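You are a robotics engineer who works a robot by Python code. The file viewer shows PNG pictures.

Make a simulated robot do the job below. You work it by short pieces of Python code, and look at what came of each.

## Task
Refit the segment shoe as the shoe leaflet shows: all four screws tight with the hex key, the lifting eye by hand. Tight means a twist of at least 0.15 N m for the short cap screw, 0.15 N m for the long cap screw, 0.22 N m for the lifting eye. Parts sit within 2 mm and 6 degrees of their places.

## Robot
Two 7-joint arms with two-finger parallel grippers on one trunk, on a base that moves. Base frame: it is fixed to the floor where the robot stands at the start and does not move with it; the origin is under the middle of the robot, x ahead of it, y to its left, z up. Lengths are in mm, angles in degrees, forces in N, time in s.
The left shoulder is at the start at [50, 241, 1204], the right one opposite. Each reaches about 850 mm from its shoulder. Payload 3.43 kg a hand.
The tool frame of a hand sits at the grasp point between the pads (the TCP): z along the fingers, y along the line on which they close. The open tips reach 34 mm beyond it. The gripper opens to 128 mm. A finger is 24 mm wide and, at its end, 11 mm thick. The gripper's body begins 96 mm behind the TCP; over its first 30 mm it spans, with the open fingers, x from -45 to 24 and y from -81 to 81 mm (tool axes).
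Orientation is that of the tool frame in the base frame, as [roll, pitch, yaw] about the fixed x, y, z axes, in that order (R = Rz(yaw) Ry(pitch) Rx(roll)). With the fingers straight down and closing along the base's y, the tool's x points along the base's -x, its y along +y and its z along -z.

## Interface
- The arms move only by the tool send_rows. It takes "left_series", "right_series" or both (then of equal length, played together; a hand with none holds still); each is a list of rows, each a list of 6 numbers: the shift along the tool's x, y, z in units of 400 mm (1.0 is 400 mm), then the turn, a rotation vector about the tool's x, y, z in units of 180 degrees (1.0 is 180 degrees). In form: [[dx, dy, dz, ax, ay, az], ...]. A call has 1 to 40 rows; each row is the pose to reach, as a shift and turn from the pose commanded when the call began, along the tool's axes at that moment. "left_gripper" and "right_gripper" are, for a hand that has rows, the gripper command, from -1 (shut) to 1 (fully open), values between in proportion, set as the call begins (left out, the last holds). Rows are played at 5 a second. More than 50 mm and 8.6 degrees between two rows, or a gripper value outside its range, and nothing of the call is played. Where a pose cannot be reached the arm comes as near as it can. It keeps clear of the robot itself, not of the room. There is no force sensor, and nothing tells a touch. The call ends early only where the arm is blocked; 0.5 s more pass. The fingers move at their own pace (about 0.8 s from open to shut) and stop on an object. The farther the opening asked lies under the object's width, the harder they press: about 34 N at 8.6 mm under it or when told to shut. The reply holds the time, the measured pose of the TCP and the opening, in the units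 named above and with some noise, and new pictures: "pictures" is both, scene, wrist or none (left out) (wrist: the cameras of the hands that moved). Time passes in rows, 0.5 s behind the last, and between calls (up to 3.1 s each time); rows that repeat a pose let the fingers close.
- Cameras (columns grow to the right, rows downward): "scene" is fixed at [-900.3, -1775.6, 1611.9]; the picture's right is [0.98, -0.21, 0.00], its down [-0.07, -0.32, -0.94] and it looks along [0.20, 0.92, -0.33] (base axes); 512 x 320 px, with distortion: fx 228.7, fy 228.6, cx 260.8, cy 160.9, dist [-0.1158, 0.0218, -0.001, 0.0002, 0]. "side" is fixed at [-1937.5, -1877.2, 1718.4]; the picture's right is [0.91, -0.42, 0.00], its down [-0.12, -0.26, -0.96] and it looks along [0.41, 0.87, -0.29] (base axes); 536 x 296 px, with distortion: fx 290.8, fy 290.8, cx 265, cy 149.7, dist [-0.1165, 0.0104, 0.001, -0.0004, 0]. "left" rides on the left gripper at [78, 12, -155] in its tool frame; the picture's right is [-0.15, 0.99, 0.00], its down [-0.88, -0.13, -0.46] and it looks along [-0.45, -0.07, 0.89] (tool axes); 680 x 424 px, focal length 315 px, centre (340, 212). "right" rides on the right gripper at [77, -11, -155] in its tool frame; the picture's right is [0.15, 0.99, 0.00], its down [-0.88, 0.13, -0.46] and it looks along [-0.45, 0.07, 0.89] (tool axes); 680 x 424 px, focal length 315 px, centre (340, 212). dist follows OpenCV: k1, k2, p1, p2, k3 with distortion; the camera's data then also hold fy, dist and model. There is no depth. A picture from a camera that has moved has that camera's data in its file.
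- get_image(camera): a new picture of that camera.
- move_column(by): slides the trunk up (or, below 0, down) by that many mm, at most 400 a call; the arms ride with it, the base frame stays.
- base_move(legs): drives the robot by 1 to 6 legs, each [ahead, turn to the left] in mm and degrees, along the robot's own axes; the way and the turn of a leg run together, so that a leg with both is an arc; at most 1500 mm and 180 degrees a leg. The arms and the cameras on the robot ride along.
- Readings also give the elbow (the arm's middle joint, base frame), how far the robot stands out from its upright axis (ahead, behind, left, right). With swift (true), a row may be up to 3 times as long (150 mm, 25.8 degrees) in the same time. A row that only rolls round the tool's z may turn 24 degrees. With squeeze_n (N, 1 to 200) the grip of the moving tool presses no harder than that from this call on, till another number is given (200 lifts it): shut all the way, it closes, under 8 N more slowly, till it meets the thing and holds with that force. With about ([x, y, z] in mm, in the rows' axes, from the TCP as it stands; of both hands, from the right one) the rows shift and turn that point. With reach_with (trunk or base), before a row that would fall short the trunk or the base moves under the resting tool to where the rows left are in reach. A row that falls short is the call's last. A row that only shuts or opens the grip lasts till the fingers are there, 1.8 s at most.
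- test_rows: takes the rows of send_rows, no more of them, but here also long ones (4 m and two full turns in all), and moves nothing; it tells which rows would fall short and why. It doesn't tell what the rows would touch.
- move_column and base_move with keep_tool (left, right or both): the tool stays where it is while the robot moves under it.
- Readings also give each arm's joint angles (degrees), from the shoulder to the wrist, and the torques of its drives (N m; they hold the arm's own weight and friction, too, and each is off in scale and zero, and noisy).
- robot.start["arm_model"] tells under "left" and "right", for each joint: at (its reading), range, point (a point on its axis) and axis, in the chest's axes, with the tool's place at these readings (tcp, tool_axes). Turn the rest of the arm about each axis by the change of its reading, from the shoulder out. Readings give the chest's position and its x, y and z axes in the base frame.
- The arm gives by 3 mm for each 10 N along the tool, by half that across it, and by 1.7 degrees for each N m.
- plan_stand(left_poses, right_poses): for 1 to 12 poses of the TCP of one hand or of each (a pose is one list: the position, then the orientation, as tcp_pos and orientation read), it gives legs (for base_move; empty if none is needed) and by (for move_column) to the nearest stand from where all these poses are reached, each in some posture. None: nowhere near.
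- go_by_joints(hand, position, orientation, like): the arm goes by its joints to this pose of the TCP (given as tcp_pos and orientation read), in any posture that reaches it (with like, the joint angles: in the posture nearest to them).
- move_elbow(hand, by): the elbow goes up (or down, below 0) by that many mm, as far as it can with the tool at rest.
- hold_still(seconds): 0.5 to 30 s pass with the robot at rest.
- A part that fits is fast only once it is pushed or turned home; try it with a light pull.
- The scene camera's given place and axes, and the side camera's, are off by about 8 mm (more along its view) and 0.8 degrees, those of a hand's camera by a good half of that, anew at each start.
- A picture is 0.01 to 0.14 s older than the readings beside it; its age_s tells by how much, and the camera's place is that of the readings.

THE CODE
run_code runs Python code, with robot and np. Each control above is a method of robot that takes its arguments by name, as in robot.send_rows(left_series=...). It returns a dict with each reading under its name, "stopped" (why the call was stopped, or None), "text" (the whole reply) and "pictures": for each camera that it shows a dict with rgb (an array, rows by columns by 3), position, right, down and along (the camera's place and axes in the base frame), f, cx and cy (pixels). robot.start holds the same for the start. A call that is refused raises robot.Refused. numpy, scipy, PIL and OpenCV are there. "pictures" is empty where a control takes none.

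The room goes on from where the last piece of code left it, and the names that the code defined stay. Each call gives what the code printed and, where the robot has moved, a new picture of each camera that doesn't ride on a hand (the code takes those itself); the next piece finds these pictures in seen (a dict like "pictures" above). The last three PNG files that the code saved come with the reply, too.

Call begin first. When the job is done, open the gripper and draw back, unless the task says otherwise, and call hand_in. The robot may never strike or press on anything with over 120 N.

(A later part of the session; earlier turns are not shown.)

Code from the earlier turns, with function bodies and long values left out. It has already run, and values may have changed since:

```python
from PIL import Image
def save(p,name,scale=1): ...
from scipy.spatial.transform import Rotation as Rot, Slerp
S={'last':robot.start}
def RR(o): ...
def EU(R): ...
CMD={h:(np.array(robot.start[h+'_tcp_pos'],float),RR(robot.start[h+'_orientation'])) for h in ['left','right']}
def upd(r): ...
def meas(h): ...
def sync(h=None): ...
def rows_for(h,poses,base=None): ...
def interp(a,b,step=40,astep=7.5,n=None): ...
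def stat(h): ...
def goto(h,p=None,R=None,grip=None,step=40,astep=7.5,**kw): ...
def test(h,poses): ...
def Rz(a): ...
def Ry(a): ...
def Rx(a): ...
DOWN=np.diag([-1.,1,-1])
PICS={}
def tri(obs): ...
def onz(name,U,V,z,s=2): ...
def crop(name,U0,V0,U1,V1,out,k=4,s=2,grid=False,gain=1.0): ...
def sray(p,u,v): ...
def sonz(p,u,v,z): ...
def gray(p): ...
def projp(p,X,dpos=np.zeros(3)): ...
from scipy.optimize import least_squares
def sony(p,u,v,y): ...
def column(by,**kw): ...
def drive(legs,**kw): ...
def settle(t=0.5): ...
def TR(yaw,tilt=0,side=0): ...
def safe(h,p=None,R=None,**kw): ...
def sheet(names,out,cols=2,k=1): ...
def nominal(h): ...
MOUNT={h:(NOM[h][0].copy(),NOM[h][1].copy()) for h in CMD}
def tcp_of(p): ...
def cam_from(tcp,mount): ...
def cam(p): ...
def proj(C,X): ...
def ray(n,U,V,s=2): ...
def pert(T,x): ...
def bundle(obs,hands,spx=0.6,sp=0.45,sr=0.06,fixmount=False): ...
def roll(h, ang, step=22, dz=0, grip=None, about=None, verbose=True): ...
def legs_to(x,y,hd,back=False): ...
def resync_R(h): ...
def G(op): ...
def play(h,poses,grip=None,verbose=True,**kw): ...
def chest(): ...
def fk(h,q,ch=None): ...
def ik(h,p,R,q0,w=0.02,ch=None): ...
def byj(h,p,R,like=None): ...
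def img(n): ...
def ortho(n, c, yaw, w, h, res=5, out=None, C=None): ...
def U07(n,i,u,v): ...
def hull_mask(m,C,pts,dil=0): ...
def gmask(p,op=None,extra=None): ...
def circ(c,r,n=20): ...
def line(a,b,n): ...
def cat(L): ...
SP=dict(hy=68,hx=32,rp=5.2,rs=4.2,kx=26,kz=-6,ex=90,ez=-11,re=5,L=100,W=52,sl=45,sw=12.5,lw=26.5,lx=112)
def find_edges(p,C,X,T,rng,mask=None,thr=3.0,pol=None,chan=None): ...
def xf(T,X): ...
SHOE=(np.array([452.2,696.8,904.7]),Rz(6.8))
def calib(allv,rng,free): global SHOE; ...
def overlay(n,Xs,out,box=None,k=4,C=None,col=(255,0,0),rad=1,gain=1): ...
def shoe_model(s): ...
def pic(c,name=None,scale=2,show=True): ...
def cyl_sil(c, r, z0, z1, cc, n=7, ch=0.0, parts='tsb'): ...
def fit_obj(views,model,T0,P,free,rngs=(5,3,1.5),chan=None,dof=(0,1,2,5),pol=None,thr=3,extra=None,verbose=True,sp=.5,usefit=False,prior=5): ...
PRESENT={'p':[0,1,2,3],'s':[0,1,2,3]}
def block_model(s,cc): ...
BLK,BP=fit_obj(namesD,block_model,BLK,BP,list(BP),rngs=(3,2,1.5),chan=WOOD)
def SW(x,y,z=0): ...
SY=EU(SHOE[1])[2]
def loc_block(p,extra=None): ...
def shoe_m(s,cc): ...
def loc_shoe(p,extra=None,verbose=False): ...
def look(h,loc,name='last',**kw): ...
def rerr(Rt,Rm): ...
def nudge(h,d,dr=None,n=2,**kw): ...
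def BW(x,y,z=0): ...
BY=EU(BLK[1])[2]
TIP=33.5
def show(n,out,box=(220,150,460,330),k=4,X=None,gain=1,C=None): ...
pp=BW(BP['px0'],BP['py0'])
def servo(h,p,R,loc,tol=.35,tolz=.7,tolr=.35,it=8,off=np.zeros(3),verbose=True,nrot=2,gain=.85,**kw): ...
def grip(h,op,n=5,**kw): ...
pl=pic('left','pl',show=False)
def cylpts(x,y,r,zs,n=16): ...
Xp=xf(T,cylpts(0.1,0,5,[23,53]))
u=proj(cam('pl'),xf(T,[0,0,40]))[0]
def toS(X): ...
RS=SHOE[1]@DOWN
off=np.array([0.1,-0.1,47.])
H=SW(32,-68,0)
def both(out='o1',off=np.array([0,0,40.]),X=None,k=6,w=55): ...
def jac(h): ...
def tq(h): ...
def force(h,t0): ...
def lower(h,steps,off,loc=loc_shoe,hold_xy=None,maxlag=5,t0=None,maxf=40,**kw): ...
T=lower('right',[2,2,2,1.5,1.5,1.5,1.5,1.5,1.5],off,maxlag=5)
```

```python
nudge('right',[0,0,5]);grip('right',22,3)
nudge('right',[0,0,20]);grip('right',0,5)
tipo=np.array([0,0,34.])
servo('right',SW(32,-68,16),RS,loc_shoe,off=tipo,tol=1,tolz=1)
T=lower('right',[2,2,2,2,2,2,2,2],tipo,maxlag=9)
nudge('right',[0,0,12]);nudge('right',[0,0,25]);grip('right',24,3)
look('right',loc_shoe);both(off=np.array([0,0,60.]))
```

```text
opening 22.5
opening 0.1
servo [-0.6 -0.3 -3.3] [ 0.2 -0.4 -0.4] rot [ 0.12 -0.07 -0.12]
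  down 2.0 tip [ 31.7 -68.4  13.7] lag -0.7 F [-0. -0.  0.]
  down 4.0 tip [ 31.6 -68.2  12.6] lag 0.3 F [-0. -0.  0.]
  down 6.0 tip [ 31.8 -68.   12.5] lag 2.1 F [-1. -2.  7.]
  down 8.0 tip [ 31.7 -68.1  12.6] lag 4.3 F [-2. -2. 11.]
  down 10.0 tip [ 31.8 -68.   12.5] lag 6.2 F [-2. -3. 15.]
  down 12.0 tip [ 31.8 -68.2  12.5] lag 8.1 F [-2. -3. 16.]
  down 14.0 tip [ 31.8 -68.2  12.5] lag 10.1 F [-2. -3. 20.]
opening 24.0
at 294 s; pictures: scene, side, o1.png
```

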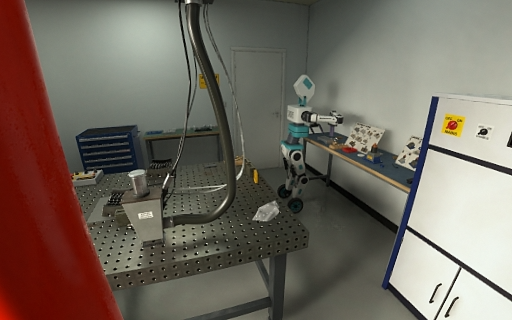

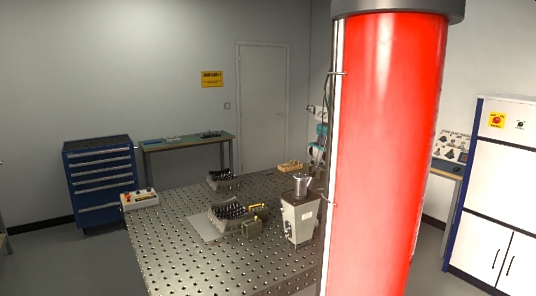

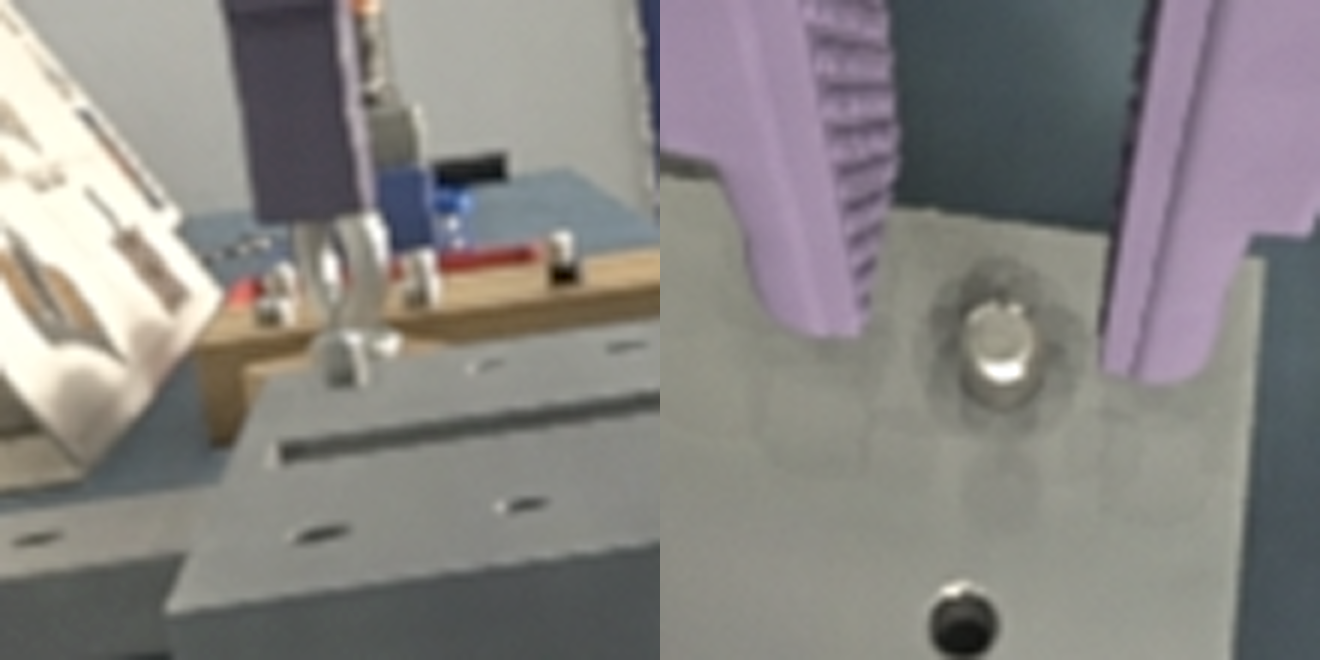

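```python
SHOE_USE=[i for i in range(19) if i!=1]
RB=TR(BY)
def pick_small(kind,i,zgap=2.0,op=24,lift=40):
    pp=BW(BP[kind+'x%d'%i],BP[kind+'y%d'%i])
    c=CMD['right'][0]
    goto('right',[c[0],c[1],1025],verbose=False,grip=G(op))
    if not safe('right',[pp[0],pp[1],1025],RB,verbose=False): raise Exception('reach')
    goto('right',pp+[0,0,TIP+24],step=20,verbose=False)
    servo('right',pp+[0,0,TIP+18],RB,loc_block,tol=.8,tolz=1)
    nudge('right',[0,0,-16+zgap])
    T=servo('right',pp+[0,0,TIP+zgap],RB,loc_block,tol=.5,tolz=.5)
    grip('right',0,6)
    T1=look('right',loc_block,'gp');o=T1[1].T@(pp-T1[0]);print('base in tool',o)
    t0=tq('right')
    nudge('right',[0,0,6]);print('F',force('right',t0).round(0))
    nudge('right',[0,0,lift-6]);PRESENT[kind].remove(i)
    look('right',loc_block,'gq')
    return o
def over_shoe(x,y,ztcp,R=None):
    c=CMD['right'][0]
    goto('right',[c[0],c[1],max(1030,c[2])],verbose=False)
    if not safe('right',SW(x,y,126),RS if R is None else R,verbose=False): raise Exception('reach')
    goto('right',SW(x,y,ztcp),step=15,verbose=False)
def put_pin(o,x,y,gid):
    off=np.array([o[0],-.1,o[2]+12.2]);H=SW(x,y,0)
    over_shoe(x,y,off[2]+10)
    servo('right',H+[0,0,3],RS,loc_shoe,off=off,tol=.4,it=6)
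    t0=tq('right')
    T=lower('right',[2,2,2,2],off,hold_xy=H,maxlag=3,t0=t0)
    if toS(xf(T,off)[0])[2]>-2.5: both();raise Exception('not in')
    T=lower('right',[3,3,2,2,2,2,2],off,maxlag=5,t0=t0)
    SHOE_USE.remove(gid)
    nudge('right',[0,0,5]);grip('right',22,3)
    nudge('right',[0,0,20]);grip('right',0,4)
    servo('right',SW(x,y,16),RS,loc_shoe,off=tipo,tol=1.2,tolz=1.5)
    T=lower('right',[4,4,3,3],tipo,maxlag=8)
    nudge('right',[0,0,12]);nudge('right',[0,0,25]);grip('right',24,2)
    look('right',loc_shoe)
o=pick_small('p',1)
show('gq','o2',box=(270,170,420,310),k=4)
put_pin(o,-32,-68,3);both(off=np.array([0,0,60.]))
```

```text
servo [ 1.6  0.7 -4.4] [-0.9 -0.4 -1.3] [ 0.4 -0.7 -0.5] [0.8 0.2 0.9] [-0.8 -0.2 -0.6] [-0.1 -0.4 -0.7] rot [ 0.11 -0.15  0.25]
servo [-1.  -0.7 -3.4] [ 0.3  0.1 -0.1] rot [ 0.08 -0.12  0.24]
opening 8.4
base in tool [-0.46  0.16 35.35]
F [ 0.  0. -1.]
servo [ 1.9 -0.5 -4.9] [ 1.1 -0.6 -0.7] [-0.2 -0.5 -0.5] [-0.8  0.9 -0.4] [ 0.1  0.7 -0.3] [-0.2 -0.9 -0.1] [-0.2 -1.  -0.2] rot [-0.17  0.11 -0.02]
  down 2.0 tip [-32.1 -68.    1.2] lag -0.0 F [-0. -0.  1.]
  down 4.0 tip [-32.2 -68.5  -0.6] lag 0.3 F [-0. -0.  1.]
  down 6.0 tip [-31.5 -67.9  -1.8] lag 1.0 F [-1. -0.  1.]
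  down 8.0 tip [-31.6 -67.9  -3.9] lag 0.9 F [-0. -1.  1.]
  down 3.0 tip [-31.6 -68.   -8. ] lag -1.1 F [ 0.  0. -1.]
  down 6.0 tip [-31.7 -68.1 -10.1] lag -0.2 F [-0. -1.  1.]
  down 8.0 tip [-32.  -68.  -11.9] lag -0.0 F [ 2. -0.  1.]
  down 10.0 tip [-31.8 -68.  -13. ] lag 0.9 F [ 1. -0.  3.]
  down 12.0 tip [-31.9 -68.  -12.9] lag 3.0 F [ 2. -1.  7.]
  down 14.0 tip [-31.8 -68.  -13. ] lag 4.9 F [ 0. -2. 10.]
  down 16.0 tip [-31.9 -68.  -13. ] lag 6.9 F [-0. -2. 14.]
opening 22.3
opening 0.0
servo [-0.2 -0.6 -2.6] [-0.2 -0.7 -0.8] [0.1 0.5 0.4] rot [ 0.13 -0.28 -0.07]
  down 4.0 tip [-32.4 -68.8  12.5] lag 0.9 F [0. 1. 2.]
  down 8.0 tip [-32.4 -68.8  12.5] lag 4.9 F [-0. -0. 11.]
  down 11.0 tip [-32.4 -68.8  12.5] lag 7.9 F [-0. -3. 20.]
  down 14.0 tip [-32.2 -68.7  12.5] lag 10.9 F [-2. -3. 23.]
opening 24.0
at 331 s; pictures: scene, side, o2.png, o1.png
```

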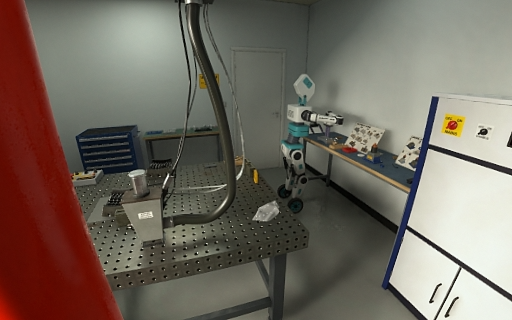

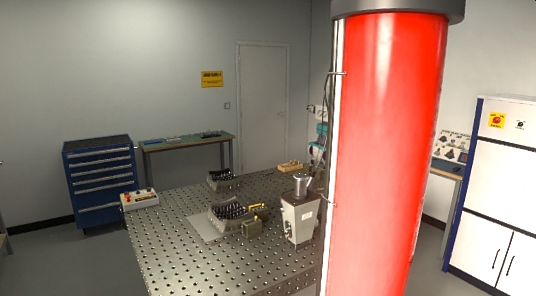

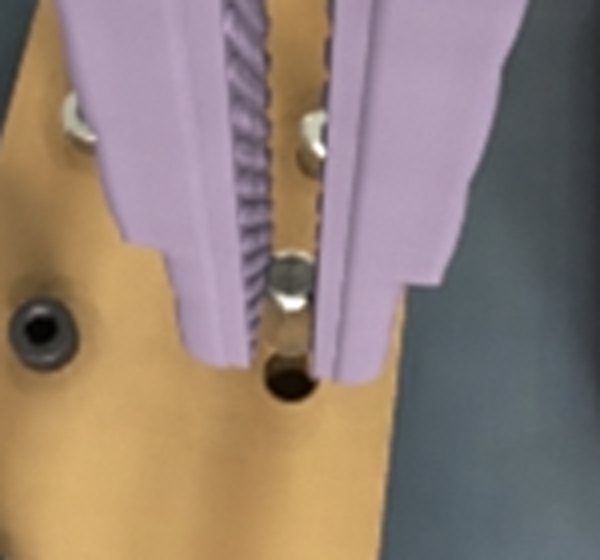

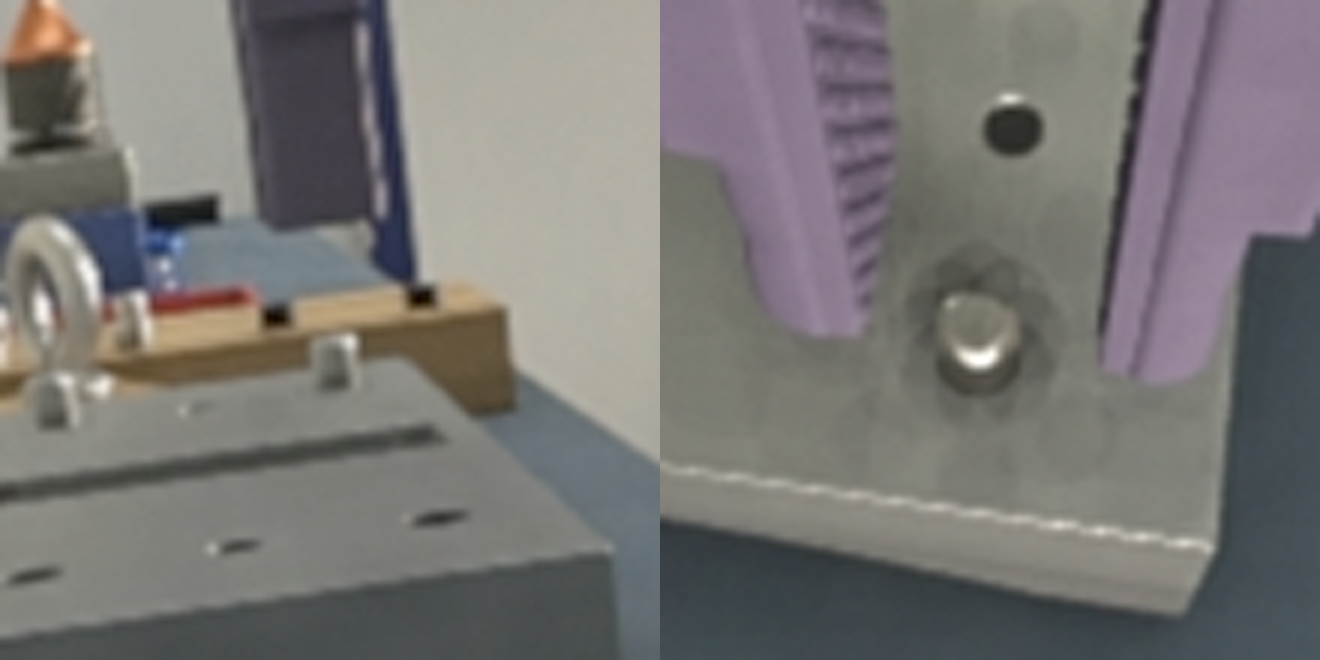

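```python
TIP=34.5;tipo=np.array([0,0,34.5])
o=pick_small('p',2,zgap=1.5);put_pin(o,32,68,0)
o=pick_small('p',3,zgap=1.5);put_pin(o,-32,68,2)
goto('right',SW(0,20,110),grip=1);settle()
look('right',loc_shoe);show('last','o1',box=(150,130,560,424),k=3);pic('left','pl',show=False);show('pl','o2',box=(230,150,440,310),k=5,gain=1.3);
```

```text
servo [ 0.9 -2.7 -4.7] [-0.   1.  -1.1] [ 0.   0.9 -0.1] [-0.2 -0.  -0. ] rot [-0.15  0.23 -0.14]
servo [-1.3  0.2 -2.6] [ 0.7 -0.4 -0.6] [ 0.6 -0.3  0.5] [-0.4 -0.1  0.6] [0.8 0.7 0.3] [-0.4 -0.1 -0.5] [-0.2  0.8  0.1] [-0.4 -0.1  0.4] rot [-0.16  0.27 -0.12]
opening 8.3
base in tool [ 0.56 -0.14 35.6 ]
F [-0. -0. -1.]
servo [ 3.9 -1.7 -8.2] [-0.4  0.4 -0.3] [-0.5  0.4 -0.3] [0.5 0.3 0.8] [0.  0.3 0.2] rot [-0.24  0.05 -0.07]
  down 2.0 tip [32.  67.7  1.5] lag 0.7 F [-0. -1.  2.]
  down 4.0 tip [32.4 68.5 -0.7] lag 0.6 F [-0. -1.  1.]
  down 6.0 tip [32.3 67.7 -2.9] lag 0.3 F [0. 0. 1.]
  down 8.0 tip [32.3 67.8 -3.7] lag 1.6 F [ 2. -1.  2.]
  down 3.0 tip [32.2 68.  -7. ] lag -0.3 F [ 3. -1.  3.]
  down 6.0 tip [ 32.3  68.  -10.5] lag -0.8 F [ 1. -2.  1.]
  down 8.0 tip [ 32.3  68.  -12.1] lag -0.4 F [ 0. -1.  1.]
  down 10.0 tip [ 32.2  68.  -12.9] lag 0.8 F [ 0. -1.  4.]
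  down 12.0 tip [ 32.2  68.  -12.9] lag 2.7 F [-0. -1.  7.]
  down 14.0 tip [ 32.3  68.1 -13. ] lag 4.7 F [-0. -2. 12.]
  down 16.0 tip [ 32.3  68.1 -13. ] lag 6.7 F [-1. -4. 15.]
opening 22.7
opening 0.0
servo [-1.5 -1.3 -1. ] [-0.2 -0.4  0. ] rot [-0.01 -0.05 -0.02]
  down 4.0 tip [32.1 68.2 13. ] lag 1.0 F [-0. -0.  0.]
  down 8.0 tip [32.  68.  11.8] lag 3.9 F [0. 0. 6.]
  down 11.0 tip [32.  68.  11.9] lag 6.9 F [-0.  0. 12.]
  down 14.0 tip [32.  68.  11.8] lag 9.9 F [-1. -3. 18.]
opening 24.1
servo [-0.2  1.2 -3.7] [-0.3 -0.7 -1.5] [ 0.3 -0.1 -1.5] [ 0.1 -0.9 -0.3] [ 0.2 -0.6 -0.4] rot [ 0.12  0.11 -0.19]
servo [-0.1  0.2 -1.2] [-0.1  0.  -1.2] [ 0.9 -0.2 -0.2] [-0.2 -0.8 -0.2] [-0.2 -0.9 -0.3] [-0.6  0.6  0.8] [ 0.6  0.3 -0.1] [ 0.5  0.4 -0.2] [0.5 0.5 0.8] rot [ 0.11  0.16 -0.13]
opening 8.4
base in tool [-0.56  0.43 35.02]
F [-0.  0. -0.]
servo [ 2.6 -0.8 -6.3] [-0.6  0.9 -0.7] [-0.9 -0.5 -0.5] [ 0.3  0.1 -0.6] rot [-0.08  0.22 -0.05]
  down 2.0 tip [-32.   68.6   1.3] lag -0.3 F [-0. -0.  1.]
  down 4.0 tip [-32.   68.5  -0.4] lag -0.0 F [-0. -1.  2.]
  down 6.0 tip [-31.9  67.9  -2.5] lag -0.1 F [ 1. -2.  2.]
  down 8.0 tip [-31.9  67.9  -4.9] lag -0.6 F [ 0. -1.  1.]
  down 3.0 tip [-31.9  67.9  -8.3] lag -0.4 F [ 0. -0. -0.]
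  down 6.0 tip [-31.9  67.6 -10.1] lag 0.8 F [1. 2. 1.]
  down 8.0 tip [-31.8  67.5 -12. ] lag 0.9 F [1. 3. 1.]
  down 10.0 tip [-31.8  67.6 -12.7] lag 2.2 F [1. 2. 8.]
  down 12.0 tip [-31.9  67.6 -12.7] lag 4.2 F [ 0.  2. 10.]
  down 14.0 tip [-31.9  67.6 -12.5] lag 6.4 F [-1. -1. 14.]
opening 22.3
opening 0.1
servo [ 0.6  0.7 -2.9] [-0.4  0.9 -0.3] rot [-0.09 -0.08 -0.  ]
  down 4.0 tip [-33.1  67.5  12.2] lag -0.1 F [ 0.  1. -3.]
  down 8.0 tip [-32.8  67.8  11.9] lag 3.6 F [ 0. -2.  7.]
  down 11.0 tip [-32.9  67.6  11.8] lag 6.5 F [-0. -3. 12.]
  down 14.0 tip [-32.7  67.7  11.8] lag 9.5 F [-2. -5. 21.]
opening 24.0
right t 409.5 pos [ 446.1  719.1 1011.7] ori [ 179.9   -0.2 -173.3] err [-2.74  2.68 -2.08] [0.01 0.02 0.11] open 127.9 q [ 89.7  16.7 -84.1 103.3 -88.7  95.7 -98.2]
at 410 s; pictures: scene, side, o1.png, o2.png
```

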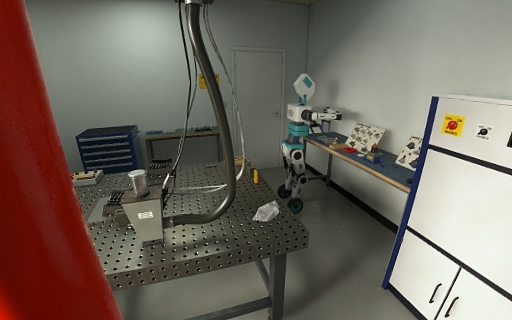

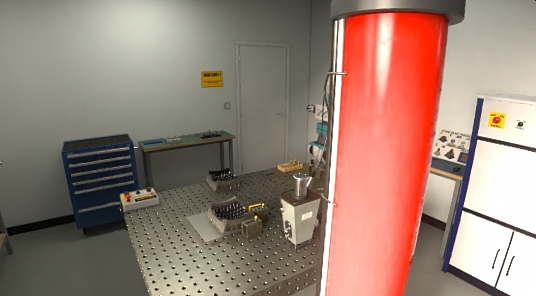

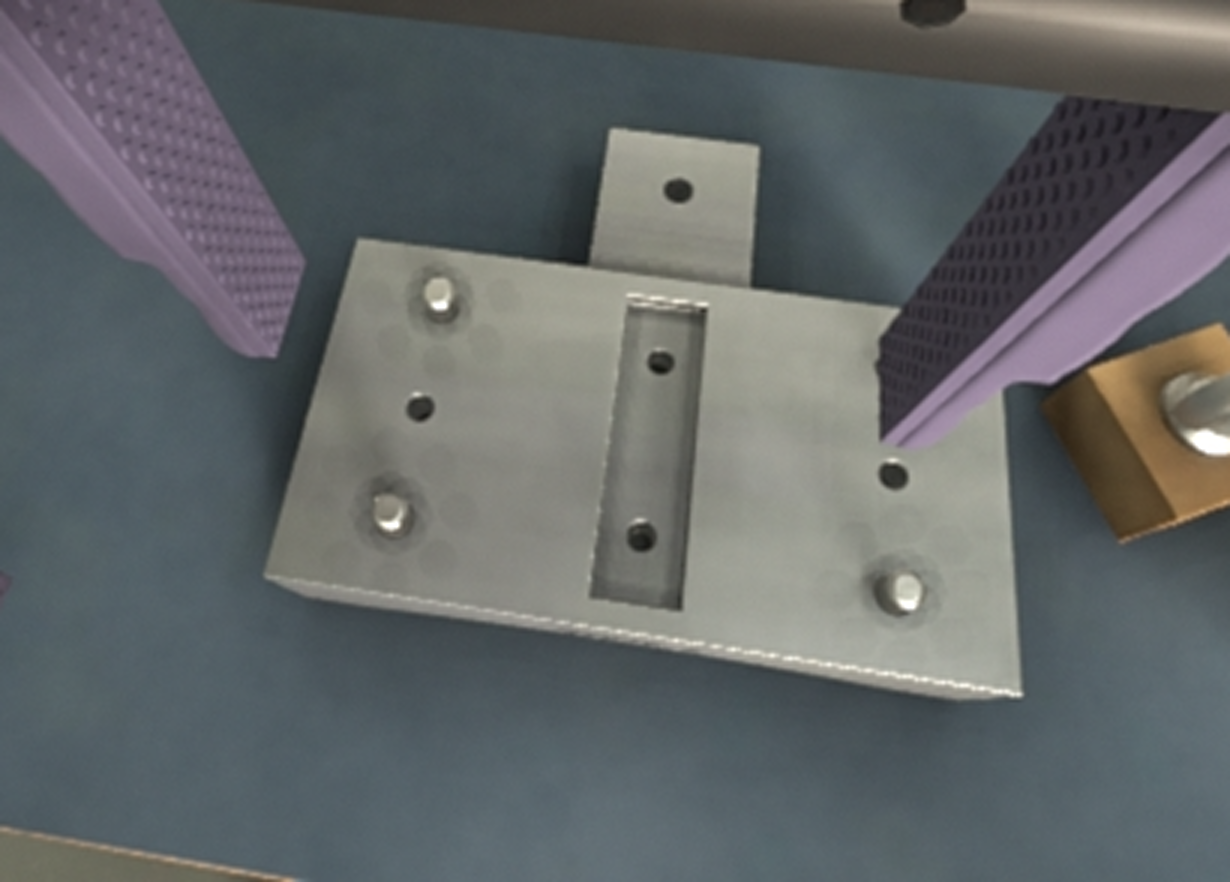

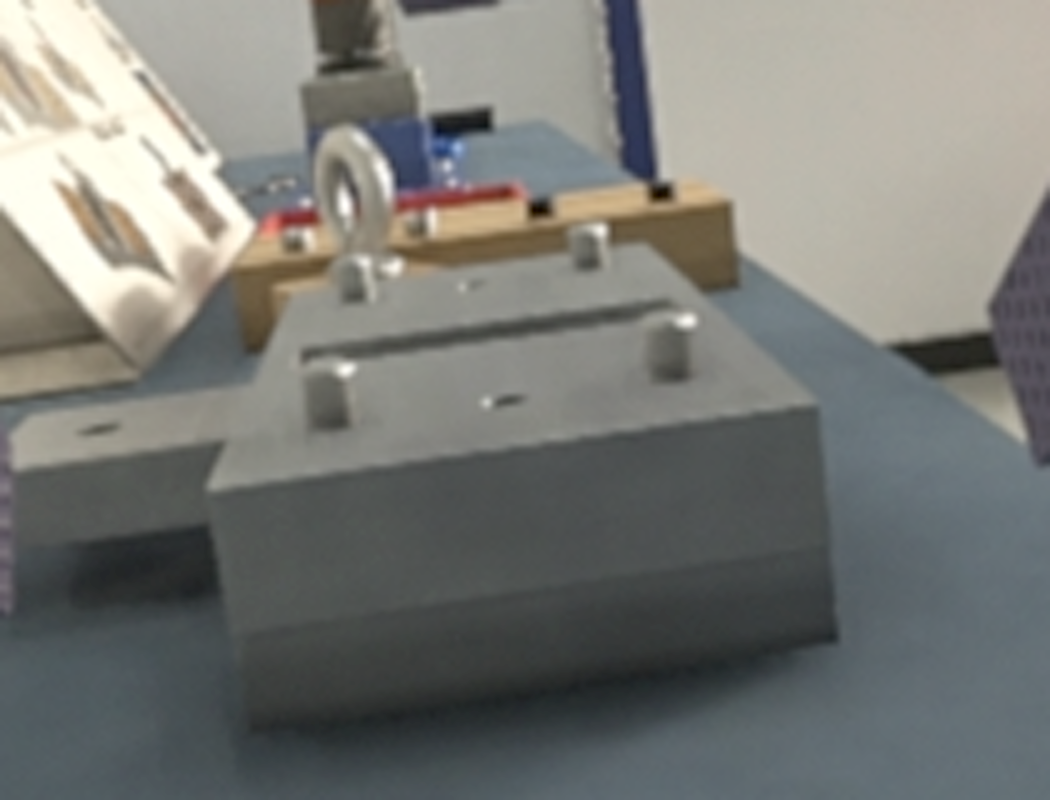

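```python
safe('right',[430,480,1130],TR(7))
safe('left',SW(0,200,100),TR(SY-90,52),step=20)
safe('left',[430,950,1080],TR(SY-90,0))
roll('left',260)
drive([[80,0]])
resync_R('left')
namesE=[]
for i,(p,R) in enumerate([([670,820,1000],TR(10)),([690,812,940],TR(14)),([690,812,940],TR(80)),([690,812,940],TR(170)),([690,812,940],TR(14))]):
    if not safe('left',p,R,verbose=False): continue
    settle(); pic('left','E%d'%i,show=False); namesE.append('E%d'%i); print(i,np.array(S['last']['left_joint angles']))
sheet(namesE[:4],'s1',2,1)
```

```text
right t 411.9 pos [ 427.2  481.4 1127.1] ori [ 179.9    0.2 -172.7] err [-2.8  1.4 -2.9] [ 0.12 -0.19  0.3 ] open 127.9 q [ 106.1   58.8  -78.4  118.4  -69.9  107.7 -121.8]
left t 413.1 pos [ 429.   895.3 1006.7] ori [179.6  51.9  96.3] err [0.88 0.07 2.77] [ 0.13 -0.23 -0.  ] open 128.2 q [ 86.3  77.7 -98.1 121.  -51.4  46.6 116.5]
left t 415.1 pos [ 431.   949.1 1079.5] ori [180.   -0.1  96.7] err [ 1.  -0.9 -0.5] [0.1  0.01 0.08] open 128.2 q [112.3  53.8 -97.2 118.5 -73.4  93.3 159.2]
left t 418.4 pos [ 432.2  950.9 1081.3] ori [-179.8    0.  -163.8] err [2.2 0.9 1.3] [-0.19 -0.06 -0.42] open 128.2 q [ 98.8  53.7 -80.5 118.1 -77.3 101.9 -99.5]
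robot [134.4, 717.6, 2.2] stands [431.0, 280.0, 542.0, 560.0] chest [135.5, 721.4, 1216.7]
left t 420.7 pos [ 511.8  950.9 1081.5] ori [-179.8    0.  -163.6] err [2.2  0.91 1.3 ] [-0.19 -0.06 -0.52] open 128.2 q [ 98.8  53.6 -80.5 118.  -77.4 101.9 -99.1]
right t 420.7 pos [ 506.2  482.7 1128.7] ori [-179.8    0.1 -172.9] err [-2.5   0.69 -2.9 ] [-0.19 -0.12 -0.2 ] open 127.9 q [ 105.6   58.7  -78.7  118.6  -70.4  107.4 -121.6]
0 [  90.3   17.3  -87.1   72.5  -90.7   93.1 -116.8]
1 [  85.2   13.4  -89.6   64.6  -94.    87.5 -116.5]
2 [ 84.6  13.3 -88.3  64.1 -94.9  88.3 -50.9]
3 [ 85.   13.8 -88.3  64.8 -94.6  88.5  39.3]
4 [  86.3   13.7  -90.3   64.5  -92.6   87.5 -116.8]
at 436 s; pictures: scene, side, s1.png
```

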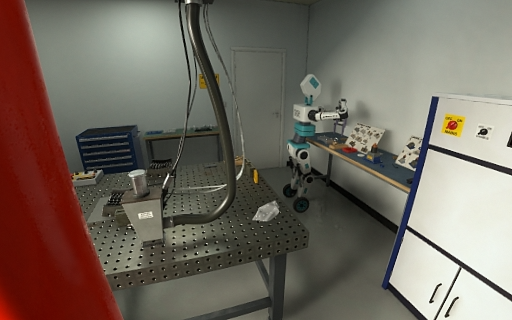

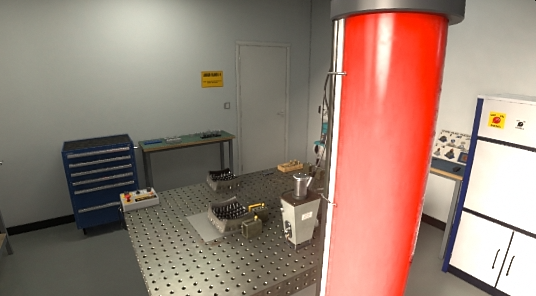

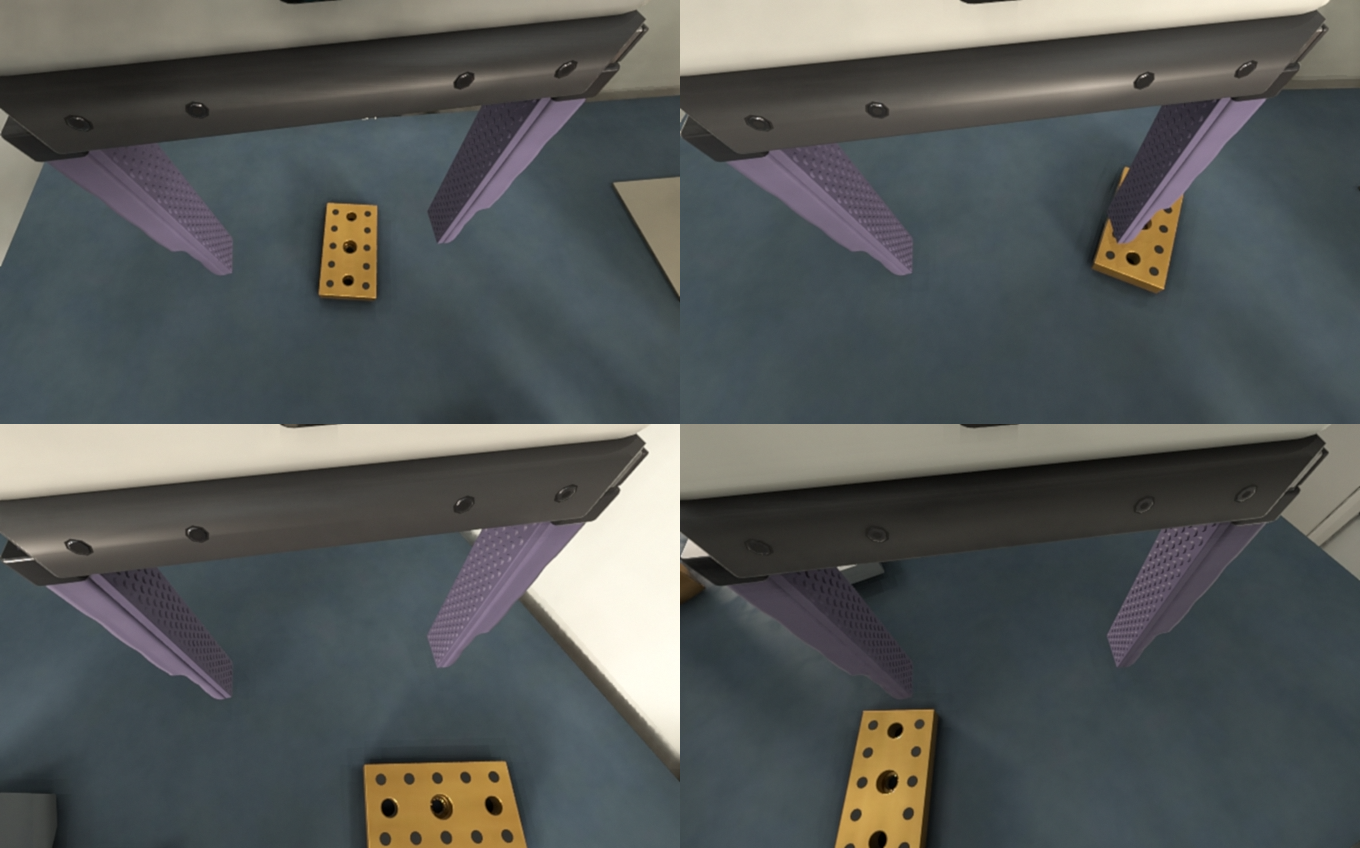

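```python
for n,u,v in [('E0',349,246),('E1',1146-680,226),('E2',441,806-424),('E3',887-680,781-424)]:
    print(n,tcp_of(PICS[n])[0],EU(tcp_of(PICS[n])[1]),onz(n,u,v,870,1))
print(tri([('E1',1146-680,226,1),('E2',441,806-424,1),('E3',887-680,781-424,1)]))
print(tri([('g4',581,220,1.5),('g3',126,135,1)]), onz('o1',68,618,870,2) if 'o1' in PICS else '')
print(S['last']['text'])
Image.fromarray(img('E4')).save('o1.png')
```

```text
E0 [672.35 818.43 997.81] [ 179.8     0.04 -170.17] [705.93 807.45 870.  ]
E1 [690.69 811.27 939.96] [ 179.85    0.13 -166.02] [727.44 711.89 870.  ]
E2 [692.67 813.49 939.5 ] [179.81   0.16 -99.89] [730.54 716.21 870.  ]
E3 [691.25 813.   939.82] [-180.      0.03   -9.89] [727.95 713.85 870.  ]
(array([728.19, 714.62, 872.37]), array([2.65, 2.51, 0.17]))
(array([703.69, 806.15, 874.47]), array([0.51, 0.51])) [716.02 796.23 870.  ]
t: 435.7
left_tcp_pos: [691.9, 812.3, 942.5]
left_orientation: [-180.0, -0.2, -165.9]
left_opening: 128.2
left_joint angles: [86.3, 13.7, -90.3, 64.5, -92.6, 87.5, -116.8]
left_joint torques: [17.47, -1.07, 6.14, 0.7, -0.1, 0.01, -0.08]
left_elbow: [481.6, 1025.4, 1193.7]
right_tcp_pos: [506.4, 482.7, 1126.5]
right_orientation: [-179.8, 0.1, -172.9]
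right_opening: 127.9
right_joint angles: [106.1, 58.5, -78.5, 118.2, -70.0, 107.8, -121.6]
right_joint torques: [10.64, -2.48, 6.61, -2.43, 0.1, 0.13, 0.17]
right_elbow: [371.3, 232.3, 1265.5]
trunk travel left (down, up): [-383.0, 18.0]
robot x, y, heading: [134.4, 717.6, 2.2]
stands out: [608.0, 280.0, 357.0, 560.0]
chest position: [135.4, 721.4, 1213.1]
chest axes: [[0.9995, 0.031, 0.0], [-0.031, 0.9995, 0.0], [0.0, 0.0, 1.0]]
at 436 s; pictures: o1.png
```

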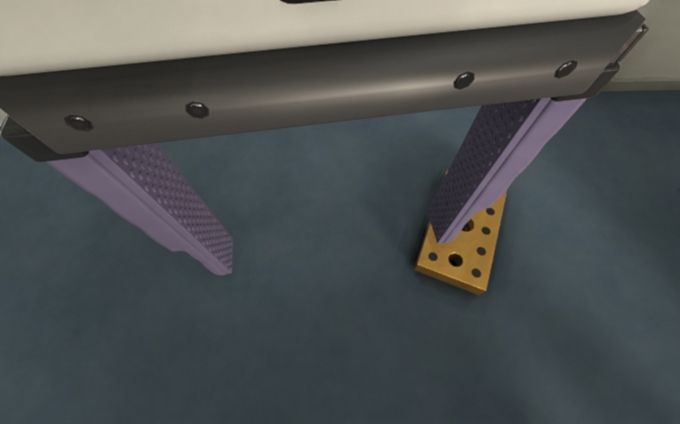

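```python
print('lug corner',onz('E2',56,794-424,893.7,1),SW(112,26,-10))
print('leaflet foot',onz('E0',612,182,857,1),onz('g4',823,211,857,1.5))
safe('left',[640,760,1040],TR(7));settle();pic('left','E5',scale=2)
print(onz('E5',0,0,870))
```

```text
lug corner [518.6  793.46 893.7 ] [559.73 735.43 894.11]
leaflet foot [791.85 518.04 857.  ] [715.53 510.92 857.  ]
left t 436.9 pos [ 641.   760.1 1039.4] ori [ 179.8   -0.1 -172.9] err [ 1.   0.1 -0.6] [0.19 0.12 0.1 ] open 128.2 q [  94.9   10.9  -85.6   74.2  -86.7   96.6 -111. ]
[1181.59 1356.17  870.  ]
at 437 s; pictures: scene, side, E5.png
```

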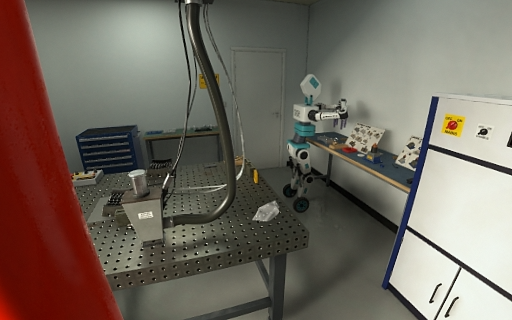

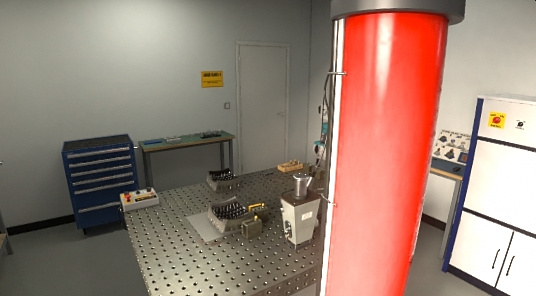

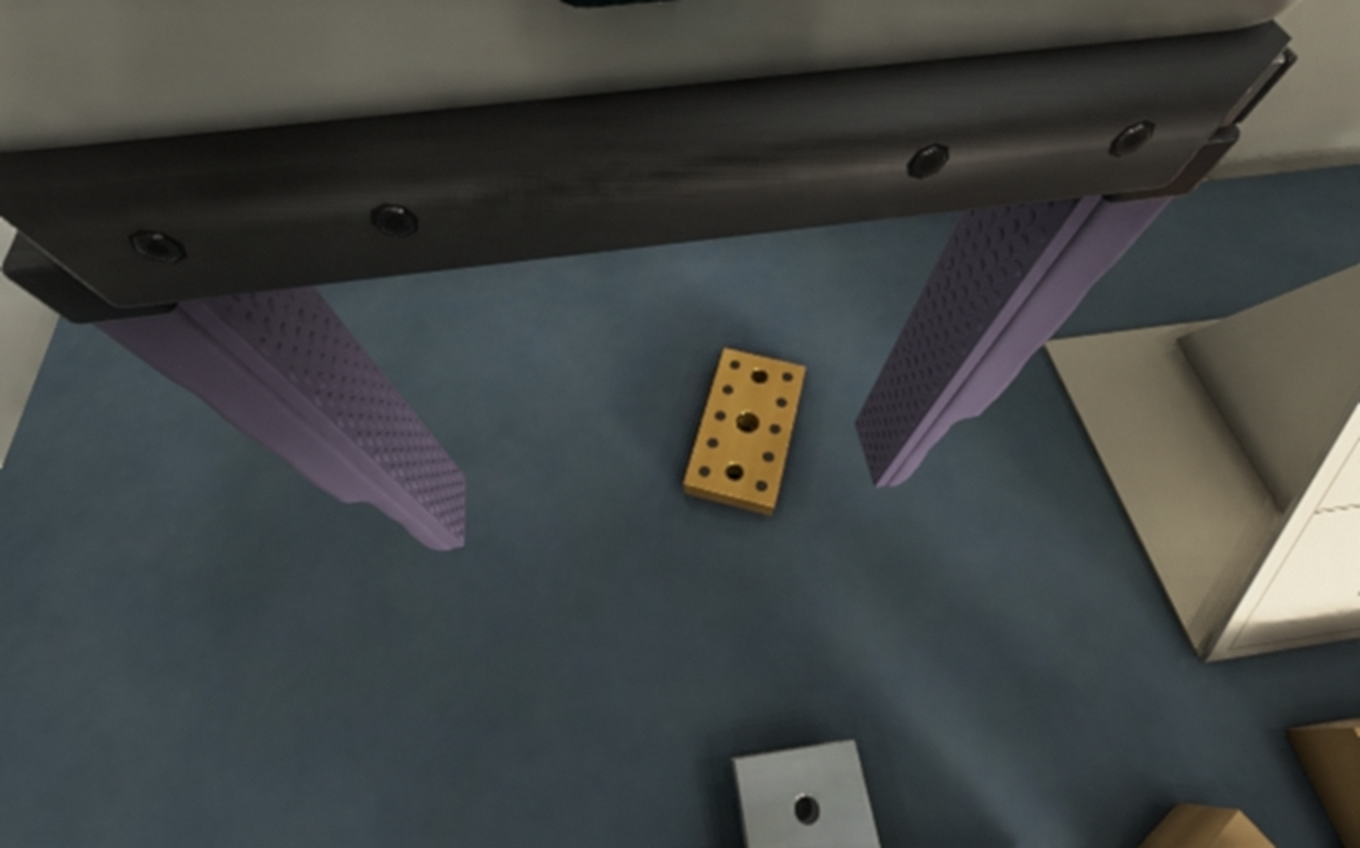

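```python
print('lug hole',onz('E5',806,809,893.7),SW(90,0,-10),'plate',onz('E5',748,422,871),onz('E5',760,376,871),onz('E5',735,471,871))
a=onz('E5',760,376,871)-onz('E5',735,471,871);py=np.degrees(np.arctan2(a[1],a[0]));print(py,np.linalg.norm(a))
pc=onz('E5',748,422,871)
safe('left',[pc[0]-10,pc[1],950],TR(py));settle();pic('left','E6',show=False)
ortho('E6',pc,py,90,130,8,'o1');
```

```text
lug hole [541.77 707.49 893.7 ] [540.87 707.07 894.03] plate [731.96 714.7  871.  ] [762.87 705.13 871.  ] [701.49 724.26 871.  ]
-17.308622725729 64.29552141278127
left t 438.8 pos [723.4 718.2 952.8] ori [-179.8   -0.1  162.7] err [1.44 3.5  2.8 ] [-0.16  0.15  0.01] open 128.2 q [  87.4  -10.9  -89.7   30.4  -91.7   88.2 -157.8]
at 439 s; pictures: scene, side, o1.png
```

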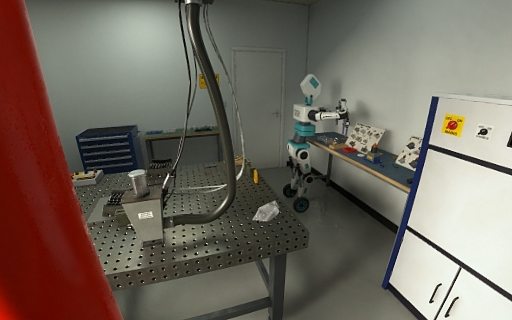

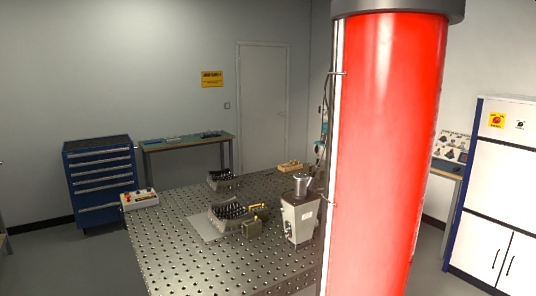

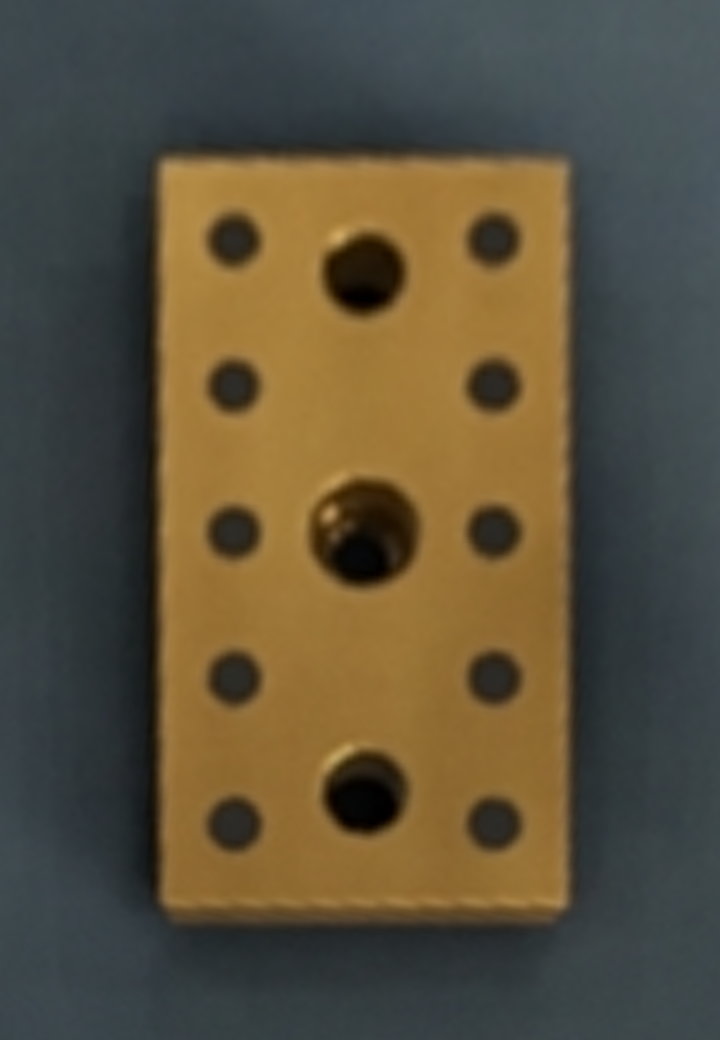

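```python
PP=dict(gx=18,gy=16,rg=3.3,L=46,W=25)
def plate_model(s,cc):
    L=[circ((i*s['gx'],b*s['gy'],0),s['rg'],12) for i in(-2,-1,0,1,2) for b in(1,-1)]
    l,w=s['L'],s['W'];c=[(-l,-w,-.3),(l,-w,-.3),(l,w,-.3),(-l,w,-.3)]
    for i,(nx,ny,dd) in enumerate([(0,-1,w),(1,0,l),(0,1,w),(-1,0,l)]):
        if cc[0]*nx+cc[1]*ny<dd-5:
            X,T=line(c[i],c[(i+1)%4],10);L.append((X,-T))
    return cat(L)
PL=(np.array([730.5,714.3,873.5]),Rz(py))
RED=(1,0,0)
ppol=lambda g:np.ones(len(g))
PL,PP=fit_obj(['E1','E2','E3','E5','E6'],plate_model,PL,PP,[],rngs=(5,3),chan=RED,pol=ppol)
PL,PP=fit_obj(['E1','E2','E3','E5','E6'],plate_model,PL,PP,list(PP),rngs=(2,1.5),chan=RED,pol=ppol)
print(test('left',interp(CMD['left'],(PL[0]+[0,0,22],PL[1]@DOWN))))
print(tri([('E1',1163-680,291,1),('E5',772,514)]))
```

```text
n 615 mad 0.15 pose [729.37 715.51 874.14] [  0.     0.   -17.23] {}
n 615 mad 0.1 pose [729.38 715.5  874.05] [  0.     0.   -17.22] {'gx': 17.98, 'gy': 15.99, 'rg': 3.24, 'L': 46.14, 'W': 25.21}
every row is in reach
(array([675.49, 706.33, 873.74]), array([1.17, 1.17]))
at 439 s; pictures: scene, side
```

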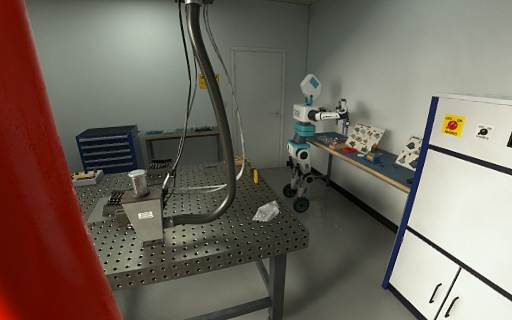

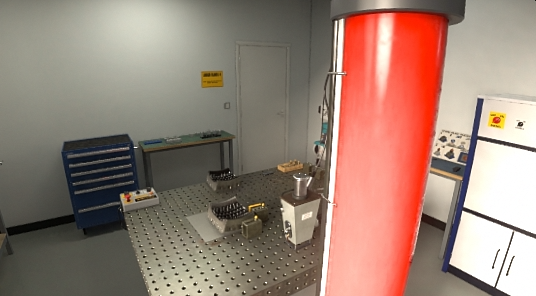

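```python
def loc_plate(p,extra=None):
    fit_obj([p],plate_model,PL,PP,[],rngs=(4,1.5),chan=RED,pol=ppol,dof=(),verbose=False,sp=1.0); return p['fit']
def inv(T): return -T[1].T@T[0],T[1].T
def mul(A,B): return A[0]+A[1]@B[0],A[1]@B[1]
def in_hand(p,model,Trel,P,dof=(0,1,2,3,4,5),rngs=(3,1.5),**kw):
    # object pose in the tool frame from one picture (tool frame as world)
    C=MOUNT[p['cam']];m=gmask(p,extra=kw.get('extra'));T=Trel
    for rng in rngs:
        cc=T[1].T@(C[0]-T[0]);X,Tn,g=model(P,cc)
        E,nn,ok=find_edges(p,C,xf(T,X),Tn@T[1].T,rng,m,pol=kw['pol'](g) if kw.get('pol') else None,chan=kw.get('chan'),thr=kw.get('thr',3))
        def un(x):
            d=np.zeros(6);d[list(dof)]=x;return pert(T,d)
        def f(x):
            r=((proj(C,xf(un(x),X))-E)*nn).sum(1)[ok];c=.35*max(1,rng/1.5)
            return np.r_[np.sign(r)*c*np.sqrt(np.log1p((r/c)**2))/.5,x/kw.get('prior',3)]
        s=least_squares(f,np.zeros(len(dof)));T=un(s.x)
    print('in hand',T[0],'rot',np.degrees(Rot.from_matrix(T[1]@DOWN.T).as_rotvec()),'n',ok.sum(),'mad',round(float(np.median(abs(s.fun[:-len(dof)]))*.5),2))
    return T
RP=PL[1]@DOWN
resync_R('left')
goto('left',PL[0]+[0,0,50],RP,grip=G(72),step=10)
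servo('left',PL[0]+[0,0,48],RP,loc_plate,tol=.8,tolz=1)
nudge('left',[0,0,-21])
T=servo('left',PL[0]+[0,0,25],RP,loc_plate,tol=.6,tolz=.8)
grip('left',30,6)
nudge('left',[0,0,10]);nudge('left',[0,0,40]);settle()
p=pic('left','hp',show=False)
HP=in_hand(p,plate_model,mul(inv(T),PL),PP,chan=RED,pol=ppol)
overlay('hp',xf(HP,plate_model(PP,inv(HP)[0]+HP[1].T@MOUNT['left'][0])[0]),'o1',C=MOUNT['left'],k=5);
```

```text
left t 440.4 pos [732.8 717.2 926.9] ori [179.9   0.3 162.6] err [3.42 1.7  2.85] [ 0.01 -0.32 -0.18] open 71.6 q [  84.9  -16.1  -90.7   19.6  -92.5   85.4 -163.2]
servo [-3.2 -1.4 -4. ] [-1.  -0.7  0.3] [ 0.2 -0.5  0.5] rot [-0.22 -0.17  0.07]
servo [ 0.2 -0.1 -1.5] [ 0.9 -0.5 -0.1] [ 0.5  1.5 -0.3] [-1.2 -1.3 -0.1] [0.3 1.1 0.9] [ 0.2  0.1 -0. ] rot [-0.31 -0.11 -0.03]
opening 49.6
in hand [ 0.42 -0.33 25.33] rot [-0.08  0.08 -0.03] n 140 mad 0.08
at 451 s; pictures: scene, side, o1.png
```

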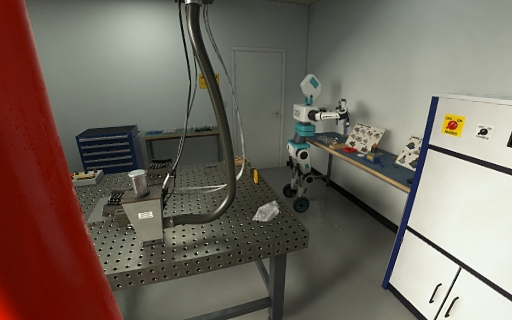

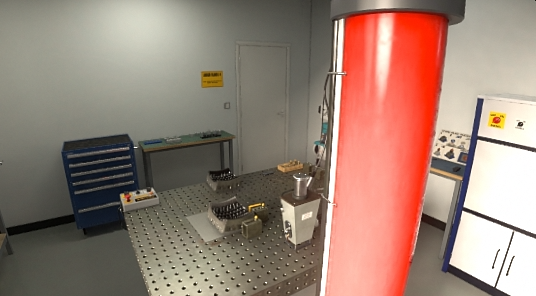

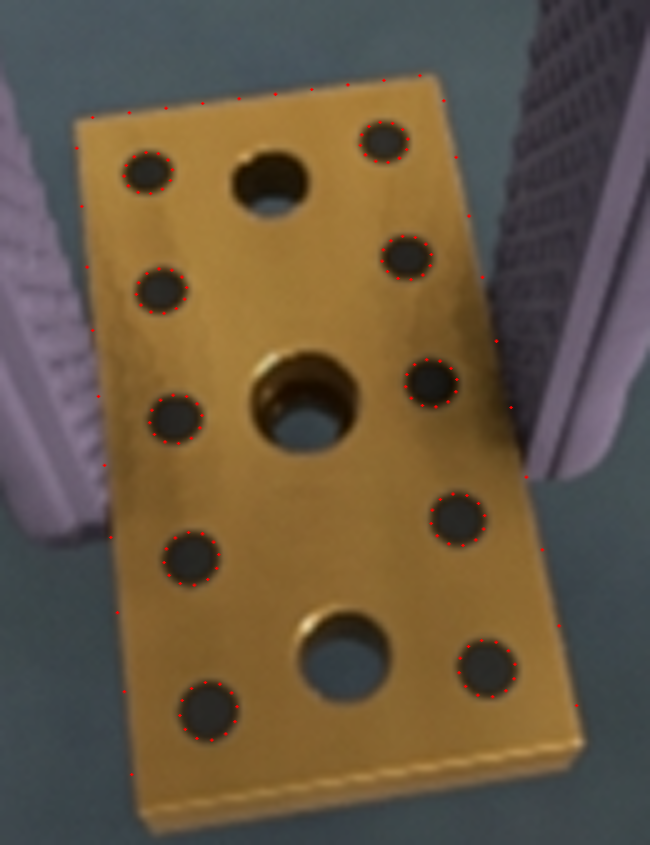

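```python
def box(T,lx,ly,z0,z1): return xf(T,[(a*lx,b*ly,z) for a in(1,-1) for b in(1,-1) for z in(z0,z1)])
EXP=[box(HP,46.5,25.5,0,-15)]
RPs=SHOE[1]@HP[1].T
goto('left',CMD['left'][0]*[1,1,0]+[0,0,1010],verbose=False)
safe('left',SW(0,68,105),RPs)
goto('left',SW(0,68,70),step=10);settle()
T=look('left',loc_shoe,extra=EXP,verbose=True);print(T[0]-tcp_of(PICS['last'])[0])
show('last','o1',box=(200,110,640,400),k=3,X=xf(SHOE,shoe_m(SP,0)[0]));
```

```text
left t 454.5 pos [ 444.6  762.6 1006.6] ori [ 179.8    0.3 -173.6] err [ 1.28 -1.51 -2.22] [ 0.24 -0.03 -0.19] open 49.6 q [ 92.2  19.7 -85.9 120.9 -86.1  93.3 -74. ]
left t 455.8 pos [444.9 763.9 971.5] ori [ 179.8    0.3 -173.6] err [ 1.48 -0.25 -2.32] [ 0.24 -0.03 -0.19] open 49.6 q [ 88.7  20.4 -89.6 121.8 -91.4  90.8 -74.1]
n 124 mad 0.1 pose [451.45 696.68 903.77] [ 0.05 -0.16  6.62] {}
[-0.51  0.38  0.44]
at 456 s; pictures: scene, side, o1.png
```

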